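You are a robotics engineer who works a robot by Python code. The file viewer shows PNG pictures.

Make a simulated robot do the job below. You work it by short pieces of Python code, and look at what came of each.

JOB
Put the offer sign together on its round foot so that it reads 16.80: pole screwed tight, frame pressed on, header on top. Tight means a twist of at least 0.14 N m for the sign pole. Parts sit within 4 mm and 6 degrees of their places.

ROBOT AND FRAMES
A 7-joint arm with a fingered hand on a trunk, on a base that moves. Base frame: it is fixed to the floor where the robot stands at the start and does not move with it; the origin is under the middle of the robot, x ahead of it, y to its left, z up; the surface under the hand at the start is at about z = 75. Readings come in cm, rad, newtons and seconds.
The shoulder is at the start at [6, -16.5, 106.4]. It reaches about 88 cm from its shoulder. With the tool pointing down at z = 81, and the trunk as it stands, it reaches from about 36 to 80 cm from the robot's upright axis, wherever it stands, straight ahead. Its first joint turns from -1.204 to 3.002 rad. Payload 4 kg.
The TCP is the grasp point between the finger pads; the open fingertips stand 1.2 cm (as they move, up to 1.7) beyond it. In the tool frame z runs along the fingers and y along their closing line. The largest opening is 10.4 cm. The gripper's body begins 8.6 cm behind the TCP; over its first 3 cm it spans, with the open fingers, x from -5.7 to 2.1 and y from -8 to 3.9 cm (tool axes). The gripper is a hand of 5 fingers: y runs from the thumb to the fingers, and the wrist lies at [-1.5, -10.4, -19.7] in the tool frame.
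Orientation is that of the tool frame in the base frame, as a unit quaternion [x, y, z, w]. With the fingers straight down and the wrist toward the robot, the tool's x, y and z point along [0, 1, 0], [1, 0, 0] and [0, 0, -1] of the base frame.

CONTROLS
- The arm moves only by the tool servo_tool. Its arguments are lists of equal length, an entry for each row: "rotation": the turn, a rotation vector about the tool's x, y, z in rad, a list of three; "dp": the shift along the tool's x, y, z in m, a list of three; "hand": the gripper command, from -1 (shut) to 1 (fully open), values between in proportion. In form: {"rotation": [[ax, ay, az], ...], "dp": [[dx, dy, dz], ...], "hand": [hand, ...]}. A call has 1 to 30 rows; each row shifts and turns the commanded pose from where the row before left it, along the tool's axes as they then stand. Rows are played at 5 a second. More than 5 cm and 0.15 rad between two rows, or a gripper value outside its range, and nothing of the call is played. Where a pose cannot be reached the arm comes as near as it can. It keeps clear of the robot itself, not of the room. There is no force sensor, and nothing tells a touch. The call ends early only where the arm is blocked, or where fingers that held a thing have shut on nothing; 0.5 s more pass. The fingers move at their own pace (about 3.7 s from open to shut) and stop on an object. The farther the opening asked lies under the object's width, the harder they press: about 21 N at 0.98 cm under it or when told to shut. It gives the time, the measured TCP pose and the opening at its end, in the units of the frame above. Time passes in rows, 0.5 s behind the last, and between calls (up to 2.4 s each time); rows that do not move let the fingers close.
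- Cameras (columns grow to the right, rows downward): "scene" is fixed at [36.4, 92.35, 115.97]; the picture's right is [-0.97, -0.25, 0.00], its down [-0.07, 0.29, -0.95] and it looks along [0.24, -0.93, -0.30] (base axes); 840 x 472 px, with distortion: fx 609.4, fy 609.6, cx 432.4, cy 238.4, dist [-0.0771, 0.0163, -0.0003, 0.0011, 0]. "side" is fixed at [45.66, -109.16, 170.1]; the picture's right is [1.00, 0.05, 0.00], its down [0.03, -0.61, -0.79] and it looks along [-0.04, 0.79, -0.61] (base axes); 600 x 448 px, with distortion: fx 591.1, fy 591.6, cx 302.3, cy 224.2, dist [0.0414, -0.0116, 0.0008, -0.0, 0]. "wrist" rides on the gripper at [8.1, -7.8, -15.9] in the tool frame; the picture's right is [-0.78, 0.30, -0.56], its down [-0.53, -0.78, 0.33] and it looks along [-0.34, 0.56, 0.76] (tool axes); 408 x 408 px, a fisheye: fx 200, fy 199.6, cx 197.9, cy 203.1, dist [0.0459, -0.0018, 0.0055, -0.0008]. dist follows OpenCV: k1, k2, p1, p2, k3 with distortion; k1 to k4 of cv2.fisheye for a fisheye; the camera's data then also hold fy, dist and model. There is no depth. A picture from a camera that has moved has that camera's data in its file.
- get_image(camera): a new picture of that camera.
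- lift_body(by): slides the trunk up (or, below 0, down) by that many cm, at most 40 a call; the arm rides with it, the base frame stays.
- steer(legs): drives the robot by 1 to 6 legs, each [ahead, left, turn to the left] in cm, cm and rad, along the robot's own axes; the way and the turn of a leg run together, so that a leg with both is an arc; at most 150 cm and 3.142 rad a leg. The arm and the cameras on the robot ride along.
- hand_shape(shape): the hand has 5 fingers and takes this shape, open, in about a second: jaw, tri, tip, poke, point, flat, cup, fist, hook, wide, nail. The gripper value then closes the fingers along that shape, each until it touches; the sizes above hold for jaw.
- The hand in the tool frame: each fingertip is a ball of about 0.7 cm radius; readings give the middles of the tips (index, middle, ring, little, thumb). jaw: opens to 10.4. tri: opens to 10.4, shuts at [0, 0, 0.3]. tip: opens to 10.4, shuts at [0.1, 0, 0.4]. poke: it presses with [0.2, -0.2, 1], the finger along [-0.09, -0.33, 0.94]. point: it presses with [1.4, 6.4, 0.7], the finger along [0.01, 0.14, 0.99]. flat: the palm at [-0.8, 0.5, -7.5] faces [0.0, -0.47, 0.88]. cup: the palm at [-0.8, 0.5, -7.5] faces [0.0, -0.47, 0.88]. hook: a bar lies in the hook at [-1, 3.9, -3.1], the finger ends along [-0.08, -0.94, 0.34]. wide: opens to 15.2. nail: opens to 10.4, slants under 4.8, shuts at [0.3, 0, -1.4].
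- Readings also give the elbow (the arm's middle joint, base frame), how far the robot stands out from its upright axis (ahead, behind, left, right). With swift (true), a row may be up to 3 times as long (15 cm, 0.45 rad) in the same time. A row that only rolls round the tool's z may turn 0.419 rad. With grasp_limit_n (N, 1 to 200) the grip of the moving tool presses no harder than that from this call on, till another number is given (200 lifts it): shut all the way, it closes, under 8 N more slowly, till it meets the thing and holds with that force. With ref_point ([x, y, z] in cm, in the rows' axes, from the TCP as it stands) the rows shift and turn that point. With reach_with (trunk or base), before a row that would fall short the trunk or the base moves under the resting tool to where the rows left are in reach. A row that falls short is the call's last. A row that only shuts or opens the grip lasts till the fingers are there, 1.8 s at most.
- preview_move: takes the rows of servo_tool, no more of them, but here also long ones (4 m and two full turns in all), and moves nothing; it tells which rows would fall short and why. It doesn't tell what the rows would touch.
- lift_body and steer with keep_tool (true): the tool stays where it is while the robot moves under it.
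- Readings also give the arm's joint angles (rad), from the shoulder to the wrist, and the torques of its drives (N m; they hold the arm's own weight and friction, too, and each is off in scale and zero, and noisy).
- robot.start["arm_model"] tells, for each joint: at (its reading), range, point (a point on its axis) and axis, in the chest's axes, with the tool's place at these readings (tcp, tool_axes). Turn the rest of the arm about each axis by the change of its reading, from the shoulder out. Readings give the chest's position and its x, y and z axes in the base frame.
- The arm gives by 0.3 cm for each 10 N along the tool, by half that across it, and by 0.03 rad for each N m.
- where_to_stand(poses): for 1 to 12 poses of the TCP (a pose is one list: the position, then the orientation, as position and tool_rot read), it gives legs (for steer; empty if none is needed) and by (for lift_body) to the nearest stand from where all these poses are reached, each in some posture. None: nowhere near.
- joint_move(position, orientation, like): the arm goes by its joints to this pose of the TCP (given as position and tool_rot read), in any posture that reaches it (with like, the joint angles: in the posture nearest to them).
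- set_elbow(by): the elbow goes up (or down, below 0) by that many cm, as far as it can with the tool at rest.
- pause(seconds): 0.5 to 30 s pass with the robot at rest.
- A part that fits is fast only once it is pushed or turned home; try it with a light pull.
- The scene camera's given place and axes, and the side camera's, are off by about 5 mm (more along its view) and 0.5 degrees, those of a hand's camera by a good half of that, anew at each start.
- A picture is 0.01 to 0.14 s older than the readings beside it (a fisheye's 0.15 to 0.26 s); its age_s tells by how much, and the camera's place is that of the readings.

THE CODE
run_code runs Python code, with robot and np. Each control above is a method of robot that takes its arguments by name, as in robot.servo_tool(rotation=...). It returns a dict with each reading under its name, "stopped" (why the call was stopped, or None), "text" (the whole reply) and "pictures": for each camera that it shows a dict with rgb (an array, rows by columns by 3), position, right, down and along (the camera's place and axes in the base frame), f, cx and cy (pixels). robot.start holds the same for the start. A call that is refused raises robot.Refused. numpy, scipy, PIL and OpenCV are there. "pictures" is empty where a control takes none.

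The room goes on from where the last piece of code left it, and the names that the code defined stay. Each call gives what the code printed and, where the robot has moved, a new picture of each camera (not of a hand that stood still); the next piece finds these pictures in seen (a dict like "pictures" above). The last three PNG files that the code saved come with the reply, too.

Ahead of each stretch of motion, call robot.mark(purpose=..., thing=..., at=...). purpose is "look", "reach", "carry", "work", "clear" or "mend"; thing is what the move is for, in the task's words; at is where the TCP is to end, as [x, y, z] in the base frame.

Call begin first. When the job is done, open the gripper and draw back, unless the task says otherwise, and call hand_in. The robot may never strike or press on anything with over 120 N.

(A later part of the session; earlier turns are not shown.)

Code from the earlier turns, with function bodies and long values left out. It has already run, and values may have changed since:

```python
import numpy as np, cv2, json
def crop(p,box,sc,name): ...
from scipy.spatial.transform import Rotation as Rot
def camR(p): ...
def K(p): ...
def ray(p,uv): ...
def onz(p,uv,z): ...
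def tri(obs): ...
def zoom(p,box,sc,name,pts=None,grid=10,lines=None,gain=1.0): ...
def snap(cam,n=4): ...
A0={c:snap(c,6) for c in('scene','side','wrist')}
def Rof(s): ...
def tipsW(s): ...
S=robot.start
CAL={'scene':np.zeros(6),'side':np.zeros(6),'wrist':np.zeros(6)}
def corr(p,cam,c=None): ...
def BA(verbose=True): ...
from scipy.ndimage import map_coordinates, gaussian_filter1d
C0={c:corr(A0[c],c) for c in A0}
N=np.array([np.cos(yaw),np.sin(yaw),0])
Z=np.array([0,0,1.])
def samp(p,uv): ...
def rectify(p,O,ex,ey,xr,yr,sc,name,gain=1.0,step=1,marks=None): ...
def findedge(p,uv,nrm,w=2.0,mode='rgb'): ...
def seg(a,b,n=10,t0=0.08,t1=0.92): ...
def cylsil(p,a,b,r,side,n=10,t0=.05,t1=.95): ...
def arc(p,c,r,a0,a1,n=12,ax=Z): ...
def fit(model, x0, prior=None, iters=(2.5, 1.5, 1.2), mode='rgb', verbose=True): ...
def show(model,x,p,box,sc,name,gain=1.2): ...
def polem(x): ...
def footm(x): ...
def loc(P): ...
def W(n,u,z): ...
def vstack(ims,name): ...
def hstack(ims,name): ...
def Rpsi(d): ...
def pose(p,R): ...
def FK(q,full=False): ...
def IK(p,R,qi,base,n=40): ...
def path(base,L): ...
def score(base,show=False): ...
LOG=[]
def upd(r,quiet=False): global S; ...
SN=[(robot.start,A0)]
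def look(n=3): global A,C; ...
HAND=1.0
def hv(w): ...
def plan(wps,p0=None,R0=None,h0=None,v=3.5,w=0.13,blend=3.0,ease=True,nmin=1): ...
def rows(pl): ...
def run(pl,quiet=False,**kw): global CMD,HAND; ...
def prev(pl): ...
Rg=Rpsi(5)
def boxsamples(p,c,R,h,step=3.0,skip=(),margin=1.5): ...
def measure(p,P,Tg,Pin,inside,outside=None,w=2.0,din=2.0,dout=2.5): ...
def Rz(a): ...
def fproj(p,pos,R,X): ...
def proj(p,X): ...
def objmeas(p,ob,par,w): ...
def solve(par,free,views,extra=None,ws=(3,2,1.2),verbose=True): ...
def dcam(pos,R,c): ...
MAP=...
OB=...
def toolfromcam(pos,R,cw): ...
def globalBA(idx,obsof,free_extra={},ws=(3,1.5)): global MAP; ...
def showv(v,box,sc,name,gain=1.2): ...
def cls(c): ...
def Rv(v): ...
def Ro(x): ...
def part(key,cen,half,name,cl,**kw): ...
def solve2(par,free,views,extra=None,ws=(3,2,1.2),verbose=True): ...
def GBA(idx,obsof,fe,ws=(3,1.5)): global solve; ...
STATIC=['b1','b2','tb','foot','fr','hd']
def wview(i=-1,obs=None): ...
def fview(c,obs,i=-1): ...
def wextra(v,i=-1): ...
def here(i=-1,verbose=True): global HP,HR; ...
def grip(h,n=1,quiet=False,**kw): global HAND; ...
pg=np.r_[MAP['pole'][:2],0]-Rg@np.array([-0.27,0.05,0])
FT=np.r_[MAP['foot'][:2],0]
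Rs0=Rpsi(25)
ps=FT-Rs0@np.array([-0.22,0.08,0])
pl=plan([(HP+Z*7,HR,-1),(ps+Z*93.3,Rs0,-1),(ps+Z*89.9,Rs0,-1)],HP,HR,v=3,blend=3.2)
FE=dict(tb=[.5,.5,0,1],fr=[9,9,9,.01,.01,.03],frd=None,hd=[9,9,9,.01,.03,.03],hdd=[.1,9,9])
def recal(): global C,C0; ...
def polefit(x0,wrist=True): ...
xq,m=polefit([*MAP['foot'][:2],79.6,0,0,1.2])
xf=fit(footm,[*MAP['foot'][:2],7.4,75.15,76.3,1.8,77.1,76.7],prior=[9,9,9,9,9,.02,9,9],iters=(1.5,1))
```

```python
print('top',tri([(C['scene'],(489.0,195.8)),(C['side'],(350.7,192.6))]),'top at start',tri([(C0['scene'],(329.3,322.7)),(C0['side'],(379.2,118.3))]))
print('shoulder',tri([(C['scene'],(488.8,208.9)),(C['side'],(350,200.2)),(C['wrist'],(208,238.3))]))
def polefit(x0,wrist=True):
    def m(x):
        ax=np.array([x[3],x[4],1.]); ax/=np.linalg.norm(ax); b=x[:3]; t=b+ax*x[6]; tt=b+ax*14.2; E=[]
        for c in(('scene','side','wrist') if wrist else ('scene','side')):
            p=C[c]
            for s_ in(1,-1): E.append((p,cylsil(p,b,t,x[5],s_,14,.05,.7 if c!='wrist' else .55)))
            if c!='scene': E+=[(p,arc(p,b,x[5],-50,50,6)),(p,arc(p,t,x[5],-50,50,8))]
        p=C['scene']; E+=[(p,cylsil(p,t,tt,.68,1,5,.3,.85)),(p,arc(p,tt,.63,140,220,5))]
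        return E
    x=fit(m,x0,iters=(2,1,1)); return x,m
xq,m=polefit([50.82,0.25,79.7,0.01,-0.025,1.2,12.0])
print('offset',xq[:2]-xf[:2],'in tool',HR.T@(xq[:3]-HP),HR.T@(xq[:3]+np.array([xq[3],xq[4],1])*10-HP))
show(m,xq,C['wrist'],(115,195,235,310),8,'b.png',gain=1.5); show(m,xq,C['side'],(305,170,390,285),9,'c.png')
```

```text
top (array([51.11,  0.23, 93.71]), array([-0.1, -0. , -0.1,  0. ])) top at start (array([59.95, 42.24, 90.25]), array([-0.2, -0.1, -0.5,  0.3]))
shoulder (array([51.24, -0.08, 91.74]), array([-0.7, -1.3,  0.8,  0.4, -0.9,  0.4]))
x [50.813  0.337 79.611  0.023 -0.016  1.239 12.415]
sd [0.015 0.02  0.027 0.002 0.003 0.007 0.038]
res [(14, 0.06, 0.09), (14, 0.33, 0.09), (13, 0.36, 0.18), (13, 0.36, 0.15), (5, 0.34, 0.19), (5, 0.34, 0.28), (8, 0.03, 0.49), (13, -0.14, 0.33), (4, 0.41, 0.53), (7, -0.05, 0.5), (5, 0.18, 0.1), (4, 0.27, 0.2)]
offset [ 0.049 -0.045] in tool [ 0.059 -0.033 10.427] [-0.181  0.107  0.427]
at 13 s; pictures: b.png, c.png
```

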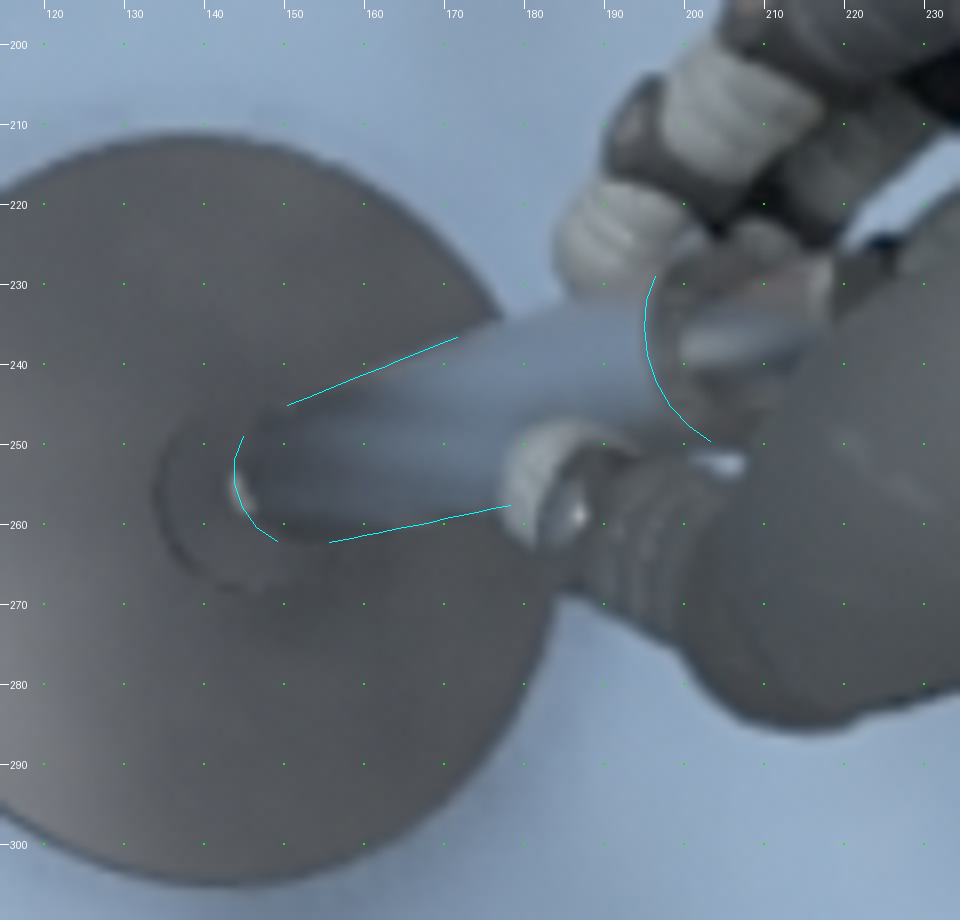

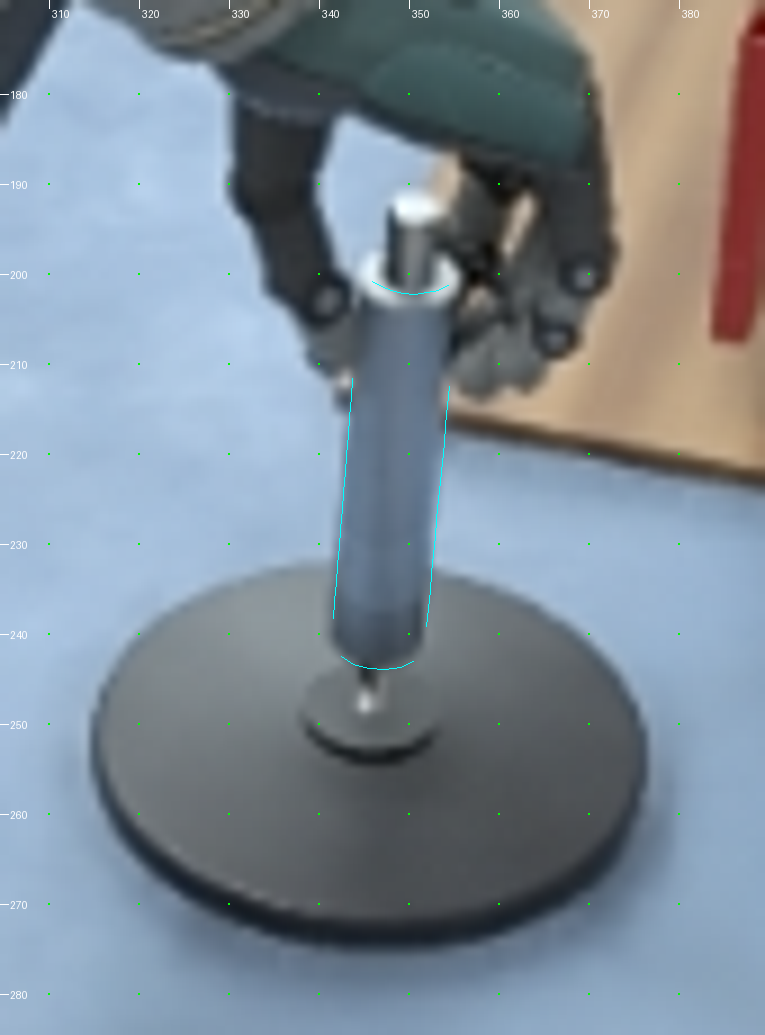

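```python
def about(P,Rw,Pnew): # move the hand so that point P goes to Pnew, turned by Rw
    return Pnew+Rw@(HP-P),Rw@HR
STUD=np.array([50.75,0.37,0])
ax=np.array([0.022,-0.019,1.]); Rw=Rv(np.cross(ax,Z)); b=np.array([50.81,0.35,79.55])
p1,R1=about(b,Rw,STUD+Z*79.2); p2,R2=about(b,Rw,STUD+Z*78.35)
run(((HP,HR),[(p1,R1,-1),(p1*.7+p2*.3,R1,-1),(p1*.35+p2*.65,R1,-1),(p2,R1,-1)])); look(); here(); print(S['fingertips'],p2)
def three(bs,bw,bd,ss=7,sw=8,sd=9,g=1.3):
    zoom(C['scene'],bs,ss,'a.png',gain=g); zoom(C['wrist'],bw,sw,'b.png',gain=g); zoom(C['side'],bd,sd,'c.png',gain=g)
three((440,180,540,330),(115,195,235,310),(305,170,390,285))
```

```text
t 14.1 pos [50.58, 0.75, 89.06] loc [48.66 13.82 89.06] psi 25.34 zaxis [ 0.029 -0.014 -1.   ] grip 1.51 stopped None
  q [1.621, 1.482, -1.539, 2.267, -1.937, 1.101, -2.466] tau [3.43, -0.86, 4.83, 0.05, -0.08, 0.46, -0.18] elbow [23.25, -30.82, 106.52]
  rows 4 err [0.   0.23 0.22] [ 0.005 -0.007  0.   ]
here [50.53   0.646 89.05 ] loc [48.641 13.702 89.05 ] d [-0.05  -0.104 -0.01 ] psi 25.35 z [ 0.028 -0.012 -1.   ] n 283 rms 0.28 [0.035 0.033 0.02 ]
[[0.69, 1.46, 0.4], [-1.07, 1.63, 0.46], [-2.65, 0.98, -0.02], [-4.36, 1.2, -1.24], [0.07, -1.49, 0.22]] [50.578  0.515 88.836]
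at 14 s; pictures: scene, wrist, side, a.png, b.png, c.png
```

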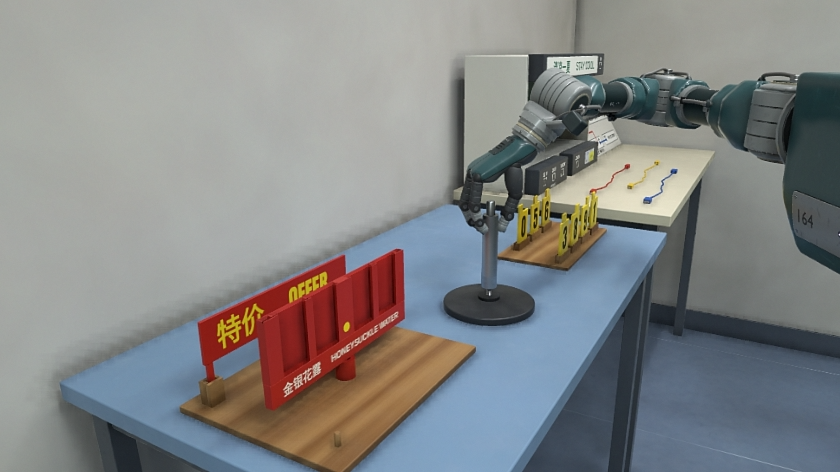

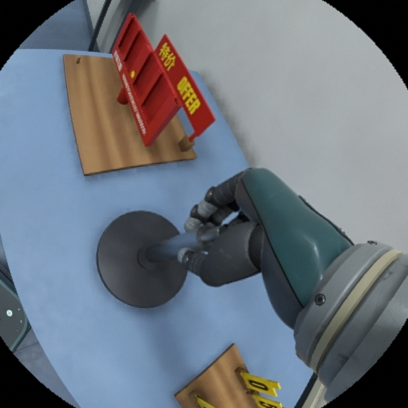

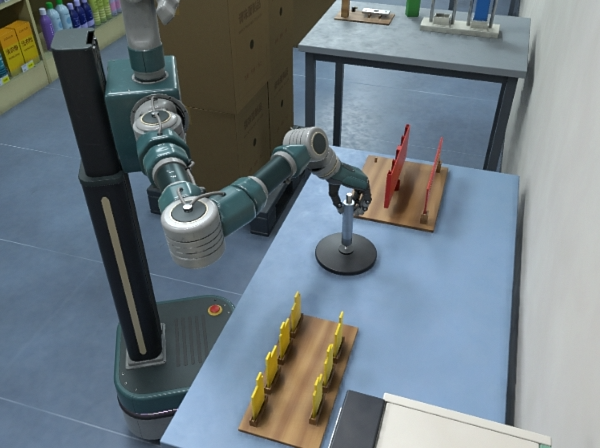

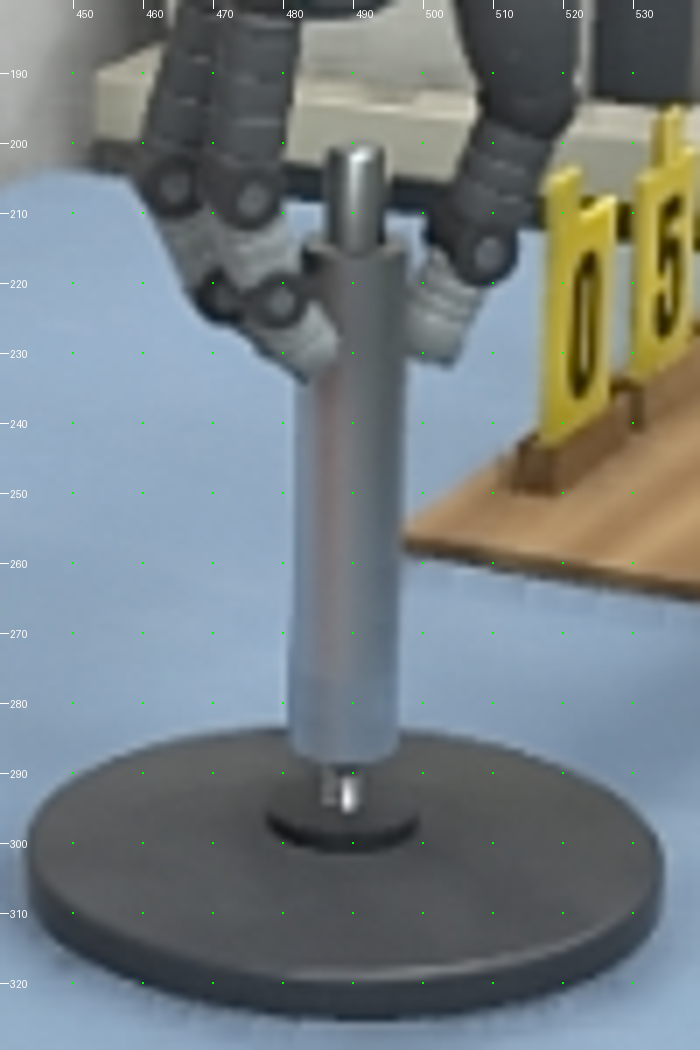

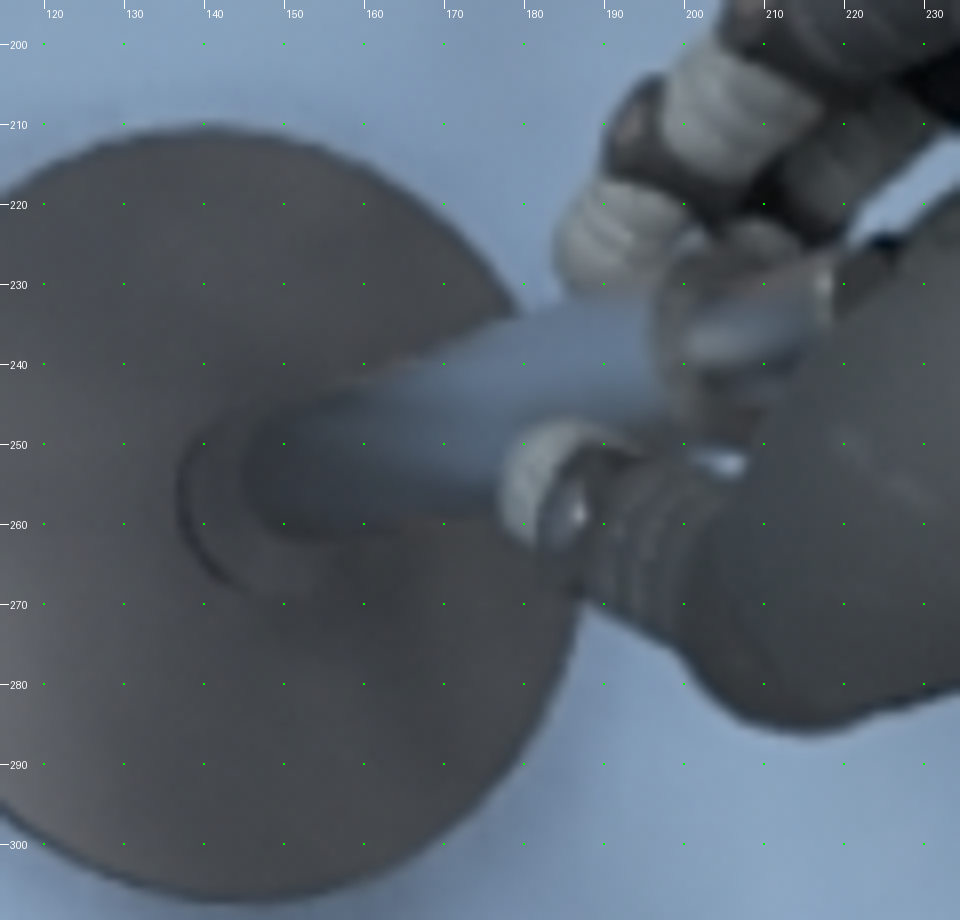

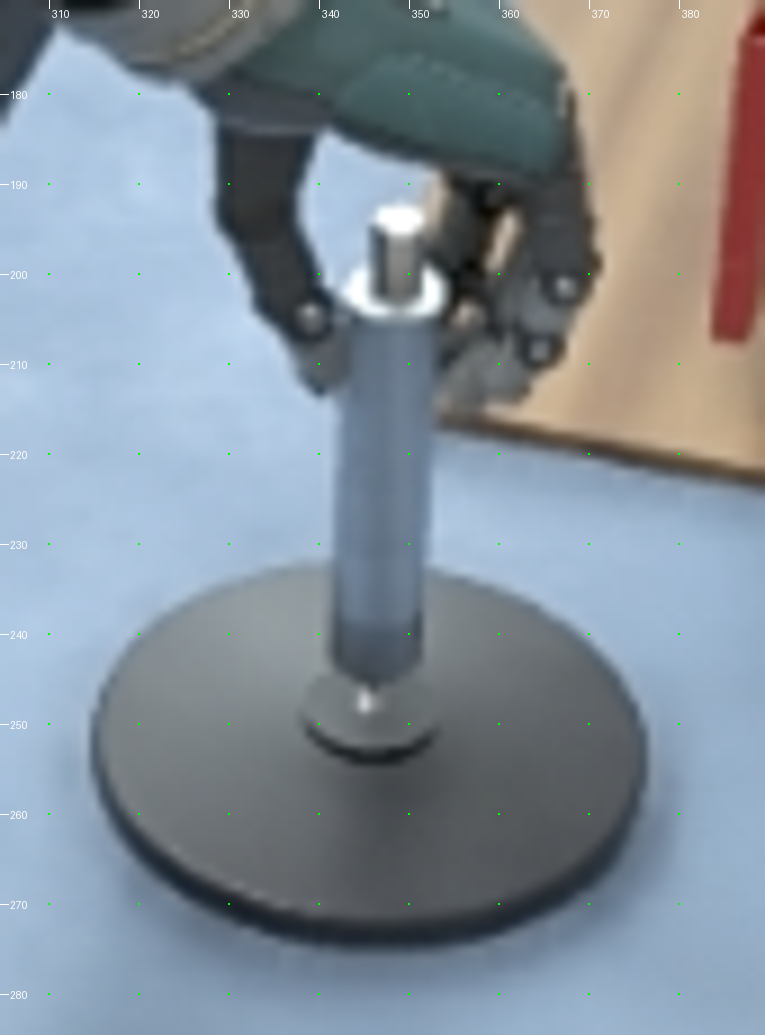

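```python
def poletop(C):
    def m(x):
        c=x[:3]; p=C['scene']; q=C['side']
        return [(p,arc(p,c,.63,140,220,5)),(p,cylsil(p,c-2*Z,c,.68,1,5,.2,.85)),(p,cylsil(p,c-2*Z,c,.68,-1,5,.2,.85)),(q,arc(q,c,.68,0,345,24))]
    return m
xq,m=polefit([50.75,0.37,78.7,0.,0,1.22,12.3]); print('offset',xq[:2]-xf[:2])
print('top',tri([(C['scene'],(490.4,201.2)),(C['side'],(348.7,193.8))]))
def screw(ang,dz,h=-1,step=0.148,p=None,R=None,ease=True):
    p=HP if p is None else p; R=HR if R is None else R
    n=int(np.ceil(abs(ang)/step))
    while True:
        sp=np.ones(n)
        if ease: sp[0]=sp[-1]=.5
        if (sp/sp.sum()).max()*abs(ang)<=step: break
        n+=1
    return (p,R),[(STUD+Rz(ang*t)@(p-STUD)+Z*dz*t,Rz(ang*t)@R,h) for t in np.cumsum(sp)/sp.sum()]
prev(screw(-5.6,0,step=.3,ease=False))
```

```text
x [50.817  0.526 78.697 -0.007 -0.009  1.242 12.275]
sd [0.014 0.02  0.028 0.002 0.003 0.008 0.037]
res [(14, 0.13, 0.2), (14, 0.24, 0.2), (13, 0.23, 0.15), (14, 0.29, 0.13), (5, 0.54, 0.36), (8, 0.07, 0.11), (2, -0.12, 0.14), (11, -0.06, 0.44), (6, 0.11, 0.08), (7, -0.07, 0.35), (4, 0.13, 0.31), (4, 0.34, 0.27)]
offset [0.053 0.143]
top (array([50.76,  0.79, 93.  ]), array([ 0.1,  0. ,  0.2, -0. ]))
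every row is in reach
fingertips at the last pose, as now bent (base frame): [[50.5, 2.1, 88.4], [52.2, 1.4, 88.4], [53.3, 0.1, 88.8], [54.8, -0.4, 90.1], [49.7, -0.9, 88.4]]
at 14 s; pictures: scene, wrist, side
```

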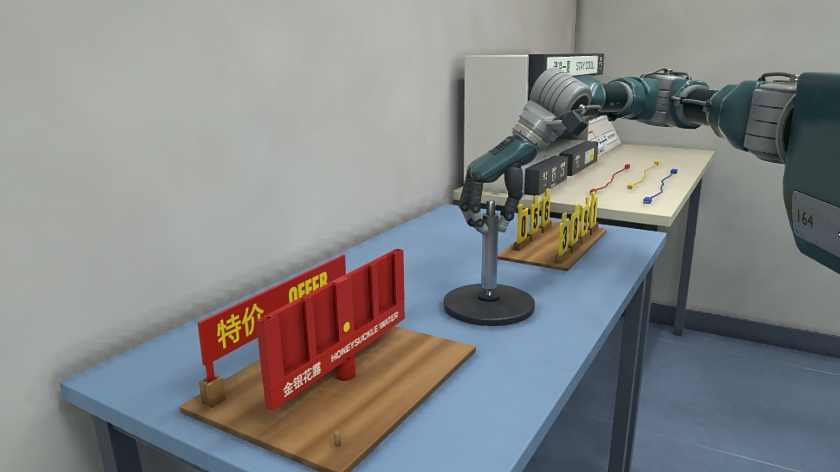

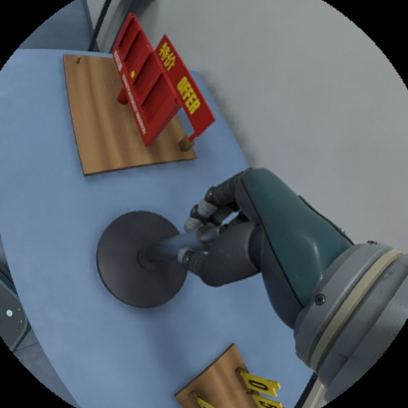

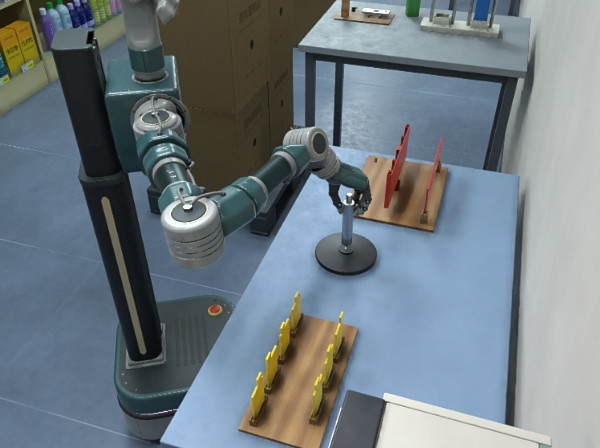

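```python
robot.mark(purpose='work',thing='sign pole',at=[50.7,0.4,88.5])
pl=screw(-2.7,-0.12,p=p2,R=R1)
pl=(pl[0],[(p+np.array([0,-0.1,0])*min(1,(i+1)/2),R,h) for i,(p,R,h) in enumerate(pl[1])])
run(pl); CP,CR=CMD[0]+np.array([0,.1,0]),CMD[1]
look(); here(); print(S['fingertips'],CP)
three((440,180,540,330),(115,195,235,310),(305,170,390,285))
```

```text
t 18.5 pos [51.02, 0.31, 88.64] loc [49.2  13.5  88.64] psi -129.25 zaxis [-0.028  0.01  -1.   ] grip 1.49 stopped None
  q [2.025, 0.768, -2.164, 1.655, -1.168, 1.941, 0.11] tau [14.7, -2.61, 7.38, -1.01, 0.18, 1.19, -0.07] elbow [38.31, -15.56, 116.42]
  rows 20 err [ 0.05  0.1  -0.08] [0.003 0.    0.002]
here [51.02   0.279 88.539] loc [49.21  13.474 88.539] d [ 0.    -0.031 -0.101] psi -129.17 z [-0.028  0.009 -1.   ] n 95 rms 0.54 [0.054 0.048 0.043]
[[0.74, 1.55, 0.27], [-1.23, 1.6, 0.32], [-2.65, 0.98, -0.02], [-4.36, 1.2, -1.24], [0.07, -1.49, 0.22]] [50.968  0.312 88.716]
at 19 s; pictures: scene, wrist, side, a.png, b.png, c.png
```

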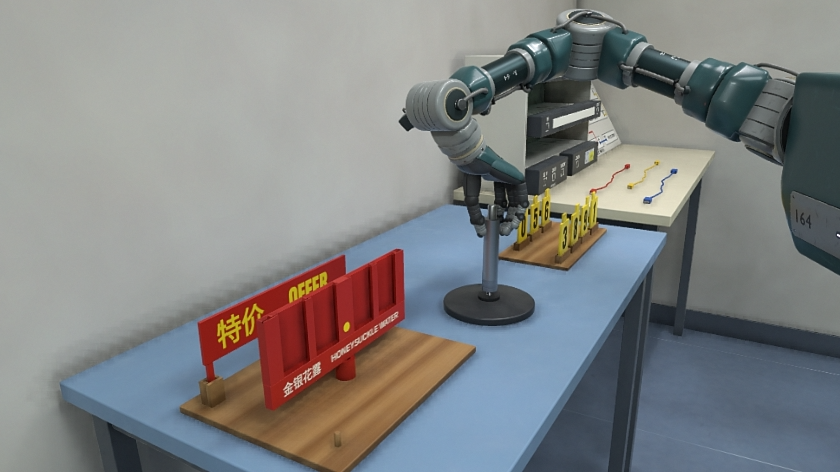

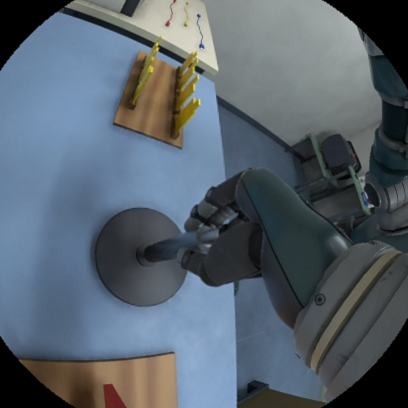

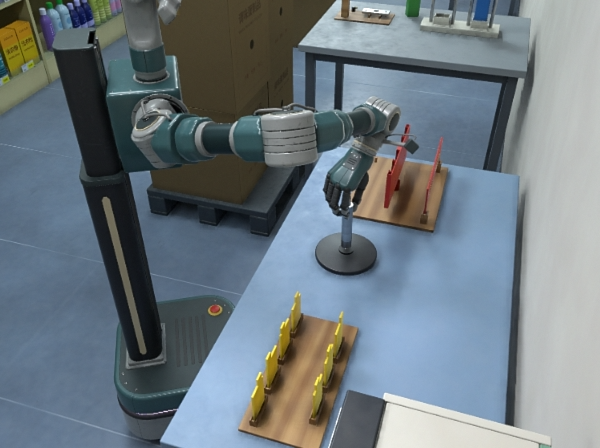

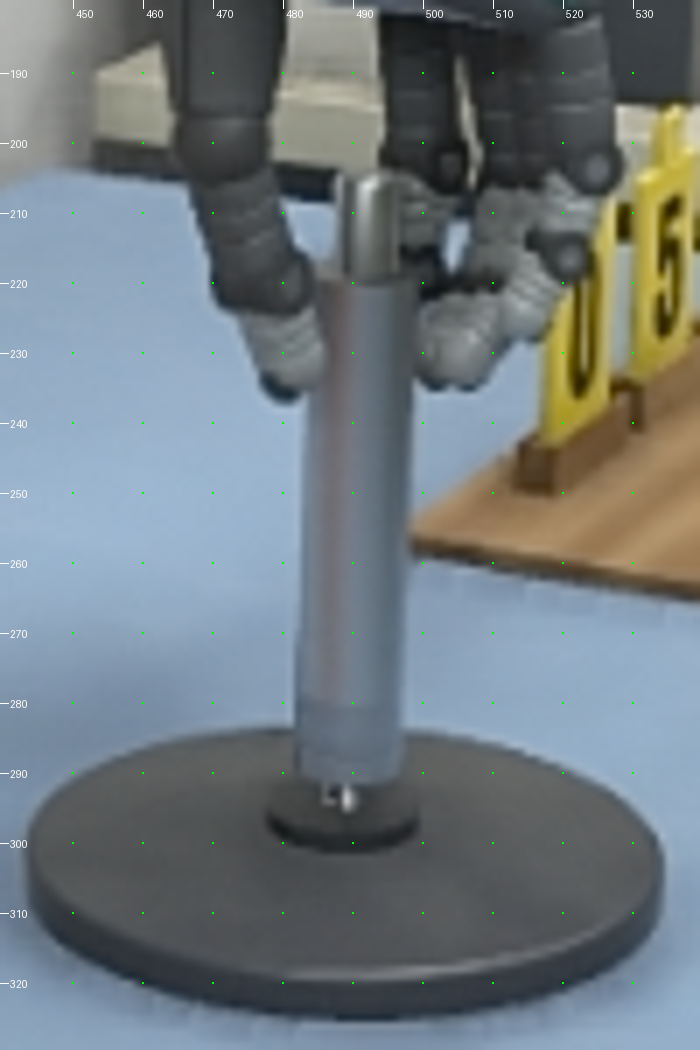

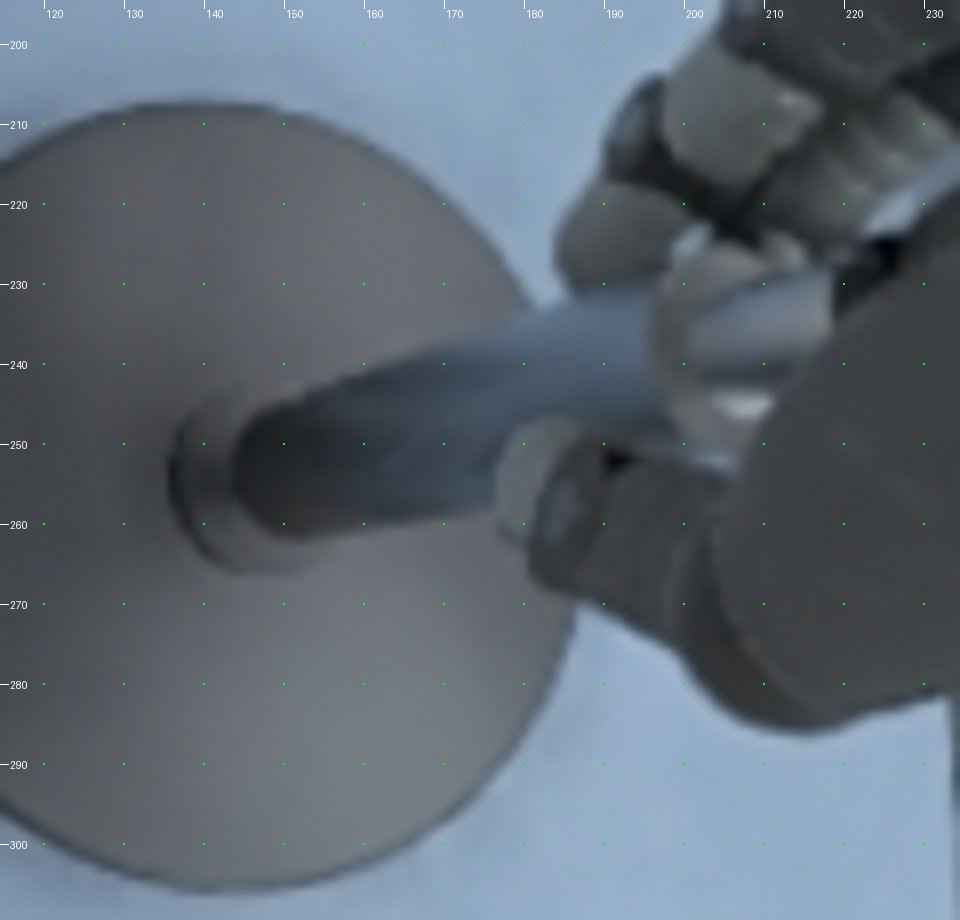

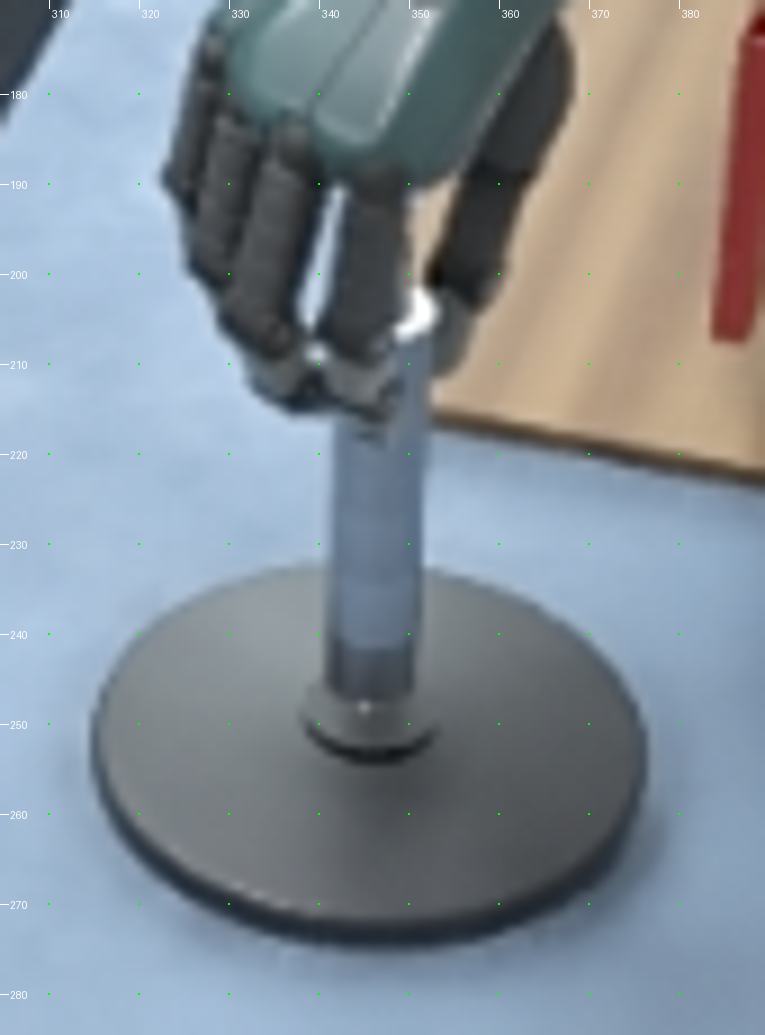

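```python
def gfeat(q):
    p,R,pts,axs=FK(np.array(q),True); F=[]
    for P,upto in((pts[3],3),((pts[3]+pts[5])/2,4),(pts[5],4)):
        f=np.array([np.cross(axs[i],(P-pts[i])/100)[2]*9.81*(i<upto) for i in range(7)]); F.append(f)
    F=[F[0],F[2]]
    for k in range(3): F.append(np.array([np.cross(axs[i],R[:,k])[2] for i in range(7)]))
    J=np.r_[np.cross(axs,(p-pts)/100).T,axs.T]
    return np.array(F).T,J
SG=np.array([.5,.6,.35,.5,.08,.1,.06])
FREE=[robot.start]+LOG[:3]+[LOG[4]]
def gfit():
    global GW
    A_=np.concatenate([np.c_[gfeat(s['joint angles'])[0],np.eye(7)]/SG[:,None] for s in FREE]+[np.c_[np.zeros((7,5)),np.diag(1/SG)]]); b_=np.concatenate([np.array(s['joint torques'])/SG for s in FREE]+[np.zeros(7)])
    GW=np.linalg.lstsq(A_,b_,rcond=None)[0]
def force(s=None):
    s=S if s is None else s; F,J=gfeat(s['joint angles']); r=np.array(s['joint torques'])-np.c_[F,np.eye(7)]@GW
    A_=np.r_[J.T/SG[:,None],np.diag([1/30]*3+[1/.5]*3)]; w=np.linalg.lstsq(A_,np.r_[r/SG,np.zeros(6)],rcond=None)[0]; Rc=np.array(s['chest axes']).T
    print('  resid',r.round(2),'F on things',(Rc@w[:3]).round(1),'M',(Rc@w[3:]).round(2)); return Rc@w[:3],Rc@w[3:]
gfit(); print(GW)
for s_ in LOG: force(s_)
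def polefit2(x0):
    def m(x):
        ax=np.array([x[3],x[4],1.]); ax/=np.linalg.norm(ax); b=x[:3]; t=b+ax*12.25; E=[]
        for c in('scene','side','wrist'):
            p=C[c]
            for s_ in(1,-1): E.append((p,cylsil(p,b,t,x[5],s_,14,.03,.7 if c!='wrist' else .55)))
            E+=[(p,arc(p,b,x[5],-50,50,6))]
        E+=[(p,arc(p,t,x[5],-50,50,8))]
        return E
    x=fit(m,x0,iters=(2,1,1)); return x,m
xq,m=polefit2([50.65,0.37,78.2,-.01,0,1.22]); print('offset',xq[:2]-xf[:2])
```

```text
[ 2.419  2.291 -0.192  0.819 -3.397 -0.56  -0.188  0.485  0.731  0.021  0.09   0.062]
  resid [-0.08  0.1   0.03  0.32  0.    0.09  0.02] F on things [-0.6 -0.7 -0.3] M [ 0.1  -0.13 -0.02]
  resid [ 0.33 -0.09  0.05  0.31  0.07  0.11  0.05] F on things [-1.2 -0.6  0.5] M [ 0.04 -0.1  -0.06]
  resid [-0.42 -0.43 -0.1  -0.26 -0.   -0.06 -0.07] F on things [ 0.7  1.1 -0.7] M [-0.19  0.07 -0.01]
  resid [0.09 0.25 0.18 0.28 0.1  0.12 0.01] F on things [-1.  -1.1  0.6] M [ 0.11 -0.01  0.02]
  resid [-0.64  0.61  0.47  0.18 -0.02 -0.07  0.04] F on things [-0.9 -0.8  0.1] M [ 0.2  -0.21 -0.02]
  resid [-4.45 -0.11 -3.1  -0.29  0.39  0.89 -0.2 ] F on things [ 1.2 -0.3 -9.1] M [-0.08  0.18  0.13]
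  resid [-0.27  0.35  0.19  0.22 -0.05  0.32 -0.07] F on things [-0.6 -0.8  0.7] M [-0.03 -0.01  0.13]
x [50.724  0.269 78.134 -0.009  0.009  1.246]
sd [0.015 0.015 0.024 0.003 0.004 0.006]
res [(14, 0.09, 0.16), (13, -0.06, 0.21), (6, 0.38, 0.16), (13, 0.36, 0.22), (14, 0.25, 0.1), (4, 0.49, 0.33), (13, -0.01, 0.18), (14, -0.03, 0.22), (6, -0.54, 0.1), (4, -0.46, 0.17)]
offset [-0.039 -0.113]
at 19 s; pictures: none, as the robot has not moved
```

```python
cur=CMD; tgt=CP+np.array([0.02,0,-0.5])
run((cur,[(cur[0]*(1-t)+tgt*t,CR,-1) for t in(.5,1)])); CP=tgt; force()
look(); here()
xq,m=polefit2([50.7,0.37,77.8,-.01,0,1.22]); print('offset',xq[:2]-xf[:2])
zoom(C['scene'],(460,190,520,310),9,'a.png',gain=1.4)
```

```text
t 19.2 pos [51.06, 0.13, 88.03] loc [49.29 13.34 88.03] psi -129.25 zaxis [-0.028  0.01  -1.   ] grip 1.54 stopped None
  q [2.016, 0.768, -2.166, 1.655, -1.175, 1.936, 0.108] tau [14.72, -3.45, 7.58, -0.23, 0.79, 1.04, -0.15] elbow [38.54, -15.15, 116.51]
  rows 2 err [ 0.07 -0.18 -0.19] [0.003 0.    0.002]
  resid [-0.29 -0.54  0.38  0.96  0.57  0.18 -0.15] F on things [-2.8  1.5  0.7] M [-0.1  -0.03  0.13]
here [50.823  0.354 88.194] loc [49.    13.496 88.194] d [-0.237  0.224  0.164] psi -129.38 z [-0.031  0.008 -1.   ] n 125 rms 0.37 [0.038 0.043 0.028]
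x [50.729  0.228 78.045  0.005  0.026  1.228]
sd [0.013 0.013 0.03  0.002 0.003 0.006]
res [(13, 0.19, 0.19), (14, 0.15, 0.16), None, (14, 0.11, 0.16), (14, 0.18, 0.18), (4, -0.45, 0.18), (13, 0.0, 0.14), (14, 0.01, 0.13), (6, 0.23, 0.1), (5, 0.02, 0.17)]
offset [-0.034 -0.155]
at 19 s; pictures: scene, wrist, side, a.png
```

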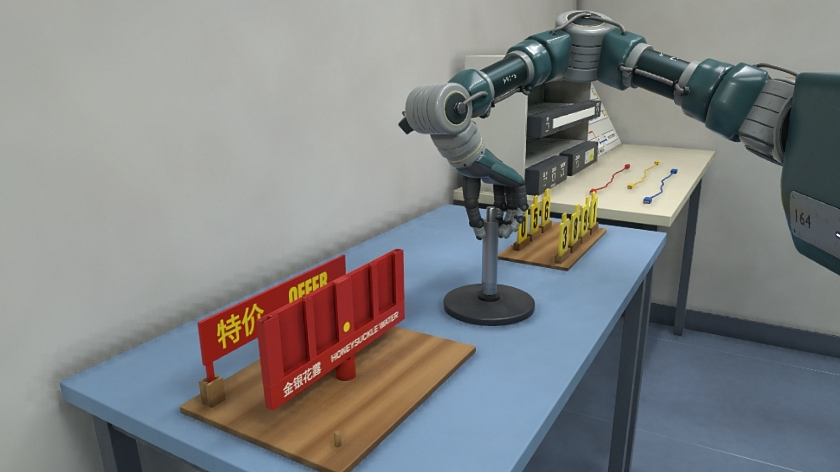

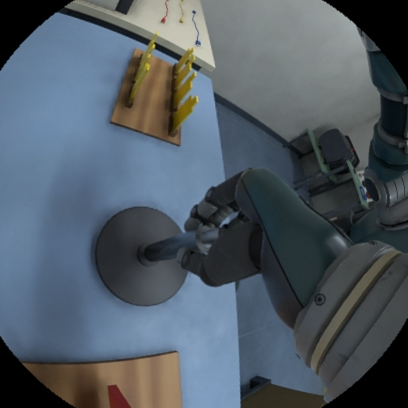

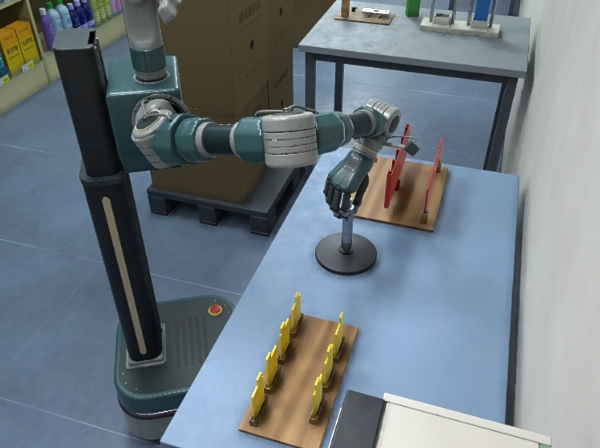

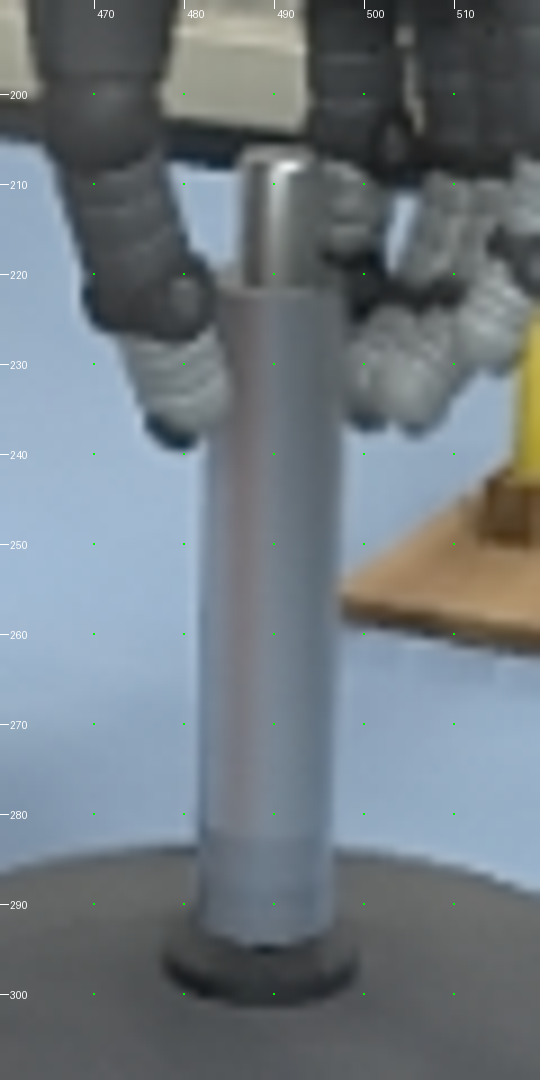

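```python
def topz(p=None):
    p=C['scene'] if p is None else p
    out=[]
    for u in(487.5,489,490.5):
        v=np.arange(286,303,.1); a=samp(p,np.c_[np.full_like(v,u),v])@[.3,.4,.3]; g=gaussian_filter1d(a,4,order=1); out.append(v[g.argmin()])
    P=onz(p,(489,np.mean(out)),77.5); o,d=ray(p,(489,np.mean(out))); dist=np.linalg.norm(STUD[:2]-o[:2])-1.2
    return np.round(out,1),(o+d*dist/np.linalg.norm(d[:2]))[2].round(2)
for i in(-3,-2,-1): print(topz(corr(SN[i][1]['scene'],'scene')))
pl=screw(-2.75,-0.2,p=CP,R=CR)
pl=(pl[0],[(p+np.array([0,0,-0.15])*min(1,(i+1)/2),R,h) for i,(p,R,h) in enumerate(pl[1])])
prev(pl)
run(pl); CP,CR=CMD; force(); look(); here(); print(S['fingertips'],CP,topz())
three((440,180,540,330),(115,195,235,310),(305,170,390,285))
```

```text
(array([288.5, 295.1, 288.5]), np.float64(78.4))
(array([291.8, 295. , 291.4]), np.float64(78.05))
(array([294.5, 294.4, 294.5]), np.float64(77.74))
every row is in reach
fingertips at the last pose, as now bent (base frame): [[50.3, 2.1, 87.3], [52.0, 1.7, 87.3], [53.4, 0.6, 87.8], [55.0, 0.3, 89.0], [49.9, -1.1, 87.4]]
t 23.6 pos [50.48, 0.39, 87.97] loc [48.66 13.44 87.97] psi 73.21 zaxis [ 0.028 -0.    -1.   ] grip 1.55 stopped None
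  q [2.145, 1.433, -2.15, 1.981, -1.171, 0.962, 2.517] tau [7.16, -6.46, 7.72, 0.55, 0.23, -0.91, -0.13] elbow [24.23, -30.4, 108.95]
  rows 20 err [-0.03  0.06  0.1 ] [-0.004  0.     0.003]
  resid [-1.94  0.04 -0.99  0.35 -0.11 -0.3  -0.17] F on things [ 1.4  2.1 -5.1] M [ 0.25 -0.15  0.11]
here [50.443  0.457 87.907] loc [48.605 13.497 87.907] d [-0.037  0.067 -0.063] psi 73.21 z [ 0.028  0.    -1.   ] n 75 rms 0.36 [0.044 0.042 0.035]
[[0.63, 1.41, 0.31], [-1.01, 1.56, 0.38], [-2.65, 0.98, -0.02], [-4.36, 1.2, -1.24], [0.03, -1.68, 0.26]] [50.508  0.332 87.866] (array([294.5, 294.5, 294.5]), np.float64(77.74))
at 24 s; pictures: scene, wrist, side, a.png, b.png, c.png
```

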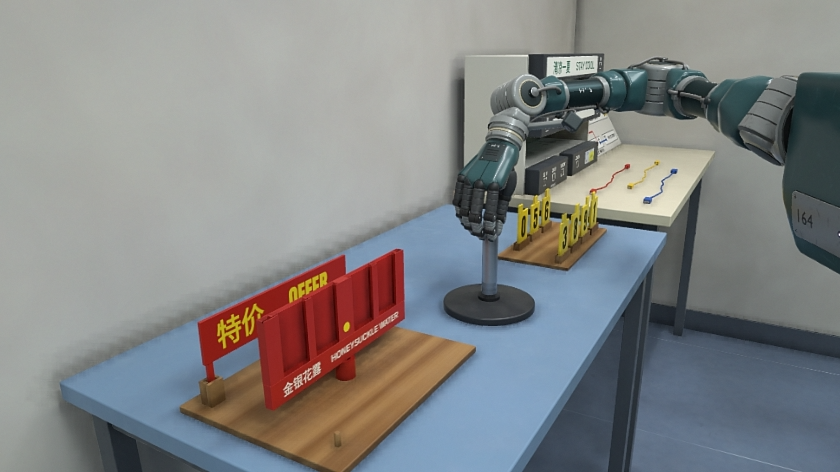

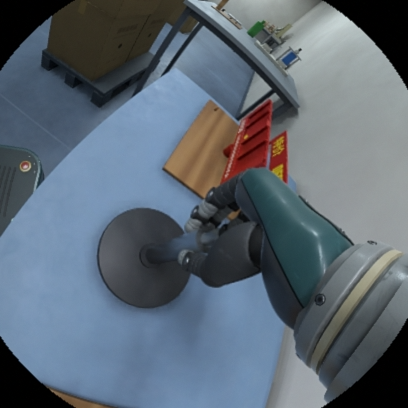

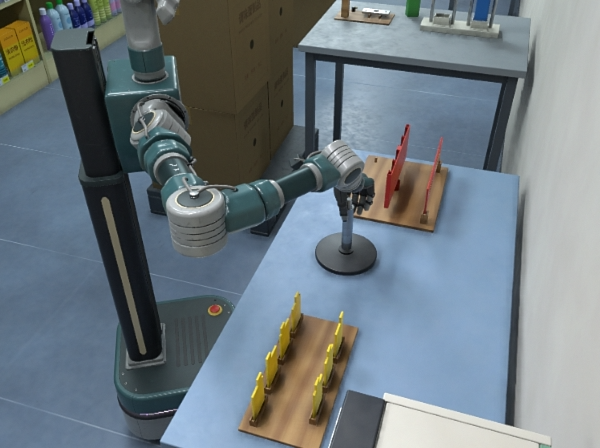

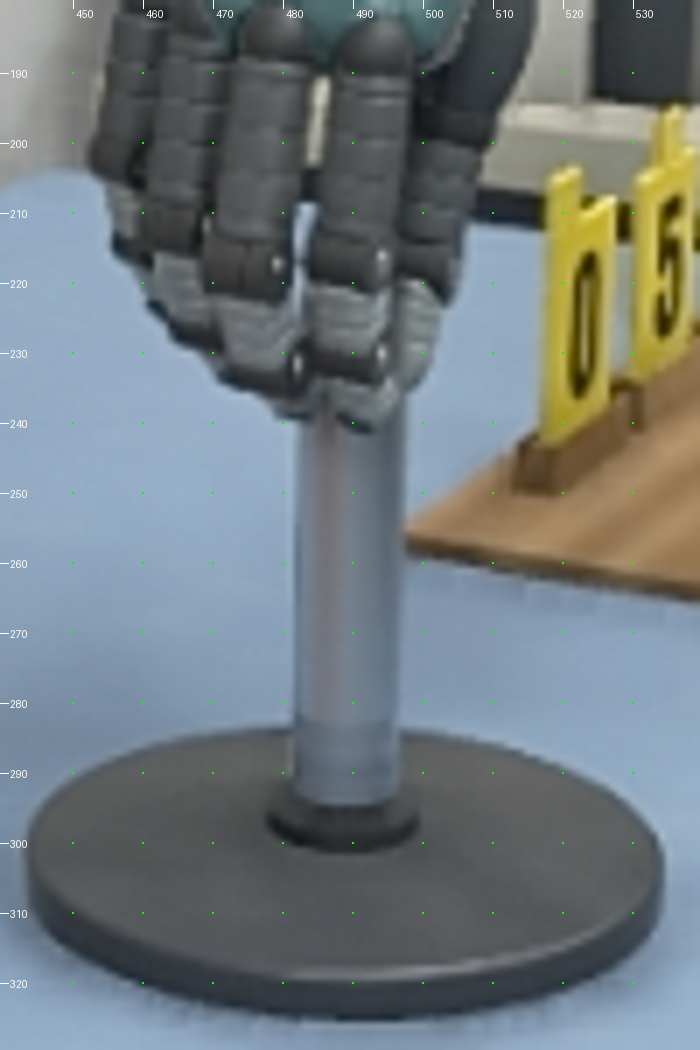

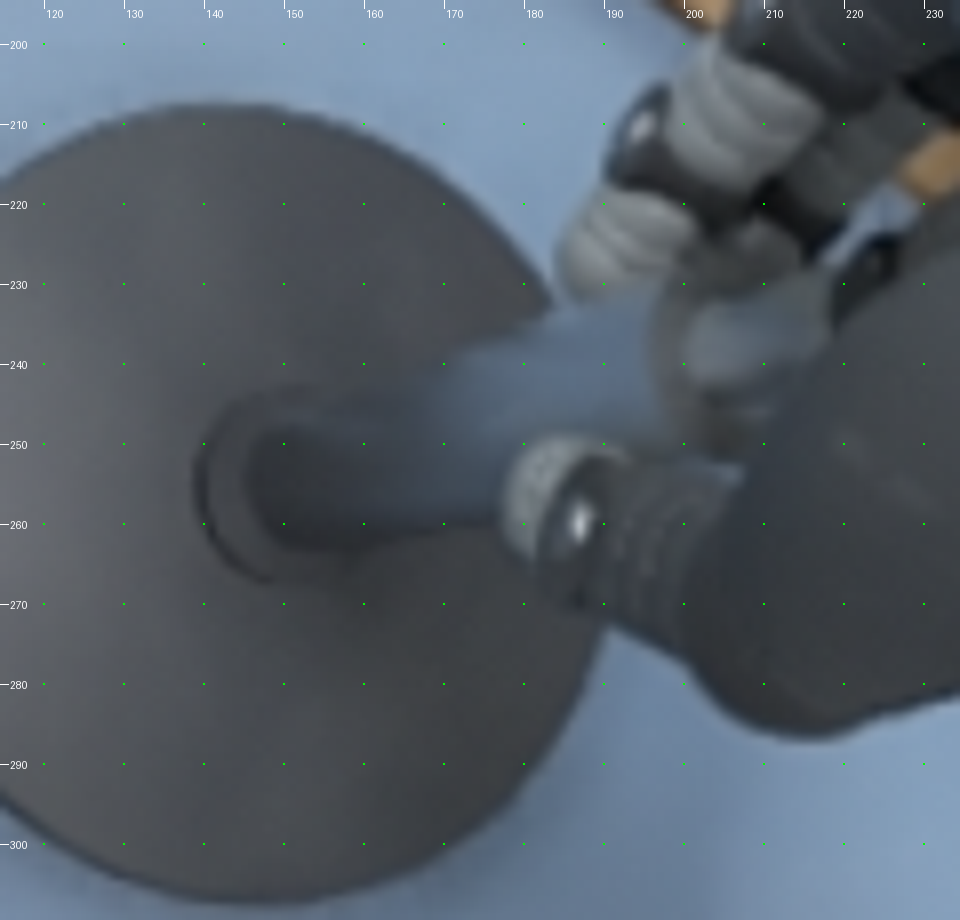

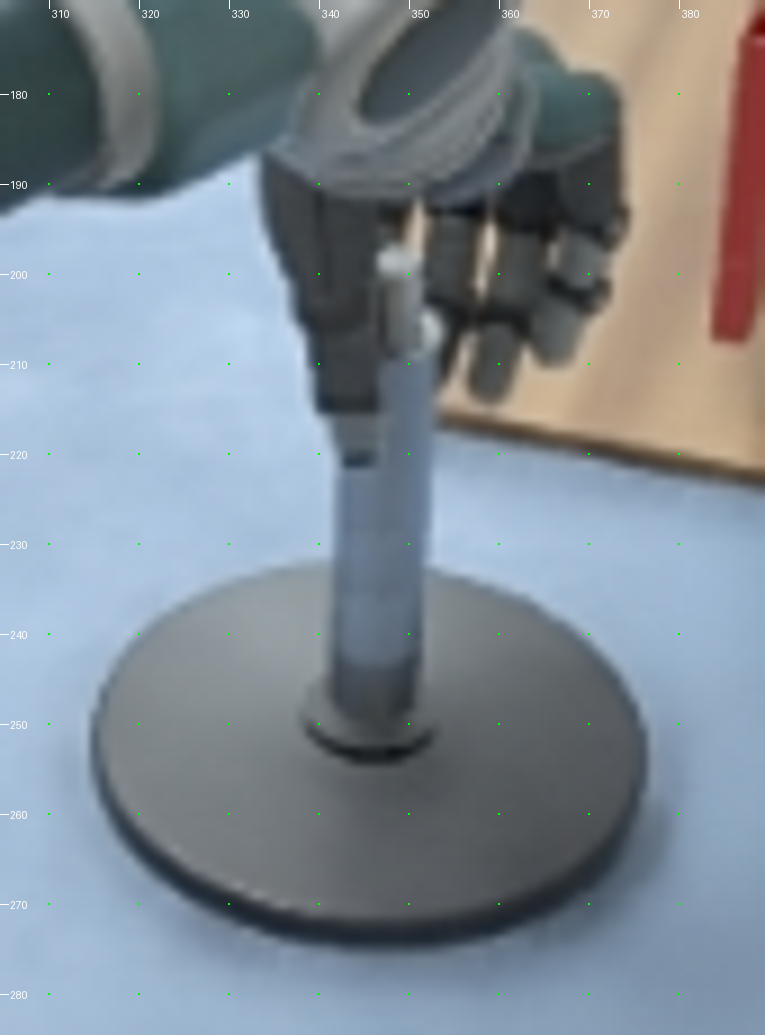

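```python
Ra=Rpsi(73.2); Rb=Rpsi(28); pb=STUD-Rb@np.array([-0.22,0.1,0])+Z*87.95
ang=np.radians(360-73.2+28); sp=np.r_[.5,np.ones(14),.5]
seq=[(CP,CR,hv(4.4)),(pb,Ra,hv(4.4))]+[(pb,Rz(ang*t)@Ra,hv(4.4)) for t in np.cumsum(sp)/sp.sum()]
def rows(pl):
    (p,R),out=pl; rot=[];dp=[];hd=[]
    for p2,R2,h in out:
        rot.append([round(float(a),7)+0. for a in Rot.from_matrix(R.T@R2).as_rotvec()]); dp.append([round(float(a),7)+0. for a in R.T@(p2-p)/100]); hd.append(float(np.clip(h,-1,1))); p,R=p2,R2
    return dict(rotation=rot,dp=dp,hand=hd)
pl=((CP,CR),seq); prev(pl)
run(pl); CP,CR=CMD; FREE.append(S); gfit(); force(); look(); here(); print(S['fingertips'],CP,topz())
three((440,180,540,330),(115,195,235,310),(305,170,390,285))
```

```text
every row is in reach
fingertips at the last pose, as now bent (base frame): [[51.6, 1.8, 87.5], [52.4, 0.4, 87.4], [52.8, -1.3, 87.8], [53.7, -2.6, 89.0], [49.1, -0.2, 87.5]]
t 28.7 pos [50.68, 0.56, 87.79] loc [48.81 13.66 87.79] psi 28.25 zaxis [ 0.007  0.    -1.   ] grip 4.44 stopped None
  q [2.122, 1.478, -2.103, 2.239, -1.883, 0.998, -2.527] tau [7.15, -5.39, 8.23, 0.55, -0.31, -0.27, -0.03] elbow [22.63, -31.32, 108.15]
  rows 18 err [ 0.12  0.04 -0.16] [ 0.    -0.007  0.004]
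  resid [-0.58  0.53  0.17  0.2   0.12  0.15 -0.01] F on things [-1.5 -1.2  0.4] M [ 0.12 -0.06  0.04]
here [50.582  0.553 87.734] loc [48.715 13.626 87.734] d [-0.098 -0.007 -0.056] psi 28.24 z [ 0.005  0.    -1.   ] n 101 rms 0.49 [0.04  0.041 0.033]
[[0.62, 2.9, 0.41], [-1.14, 2.9, 0.33], [-2.68, 3.02, -0.03], [-4.27, 3.17, -1.25], [-0.02, -2.96, 0.26]] [50.558  0.517 87.95 ] (array([294.6, 294.5, 294.5]), np.float64(77.73))
at 29 s; pictures: scene, wrist, side, a.png, b.png, c.png
```

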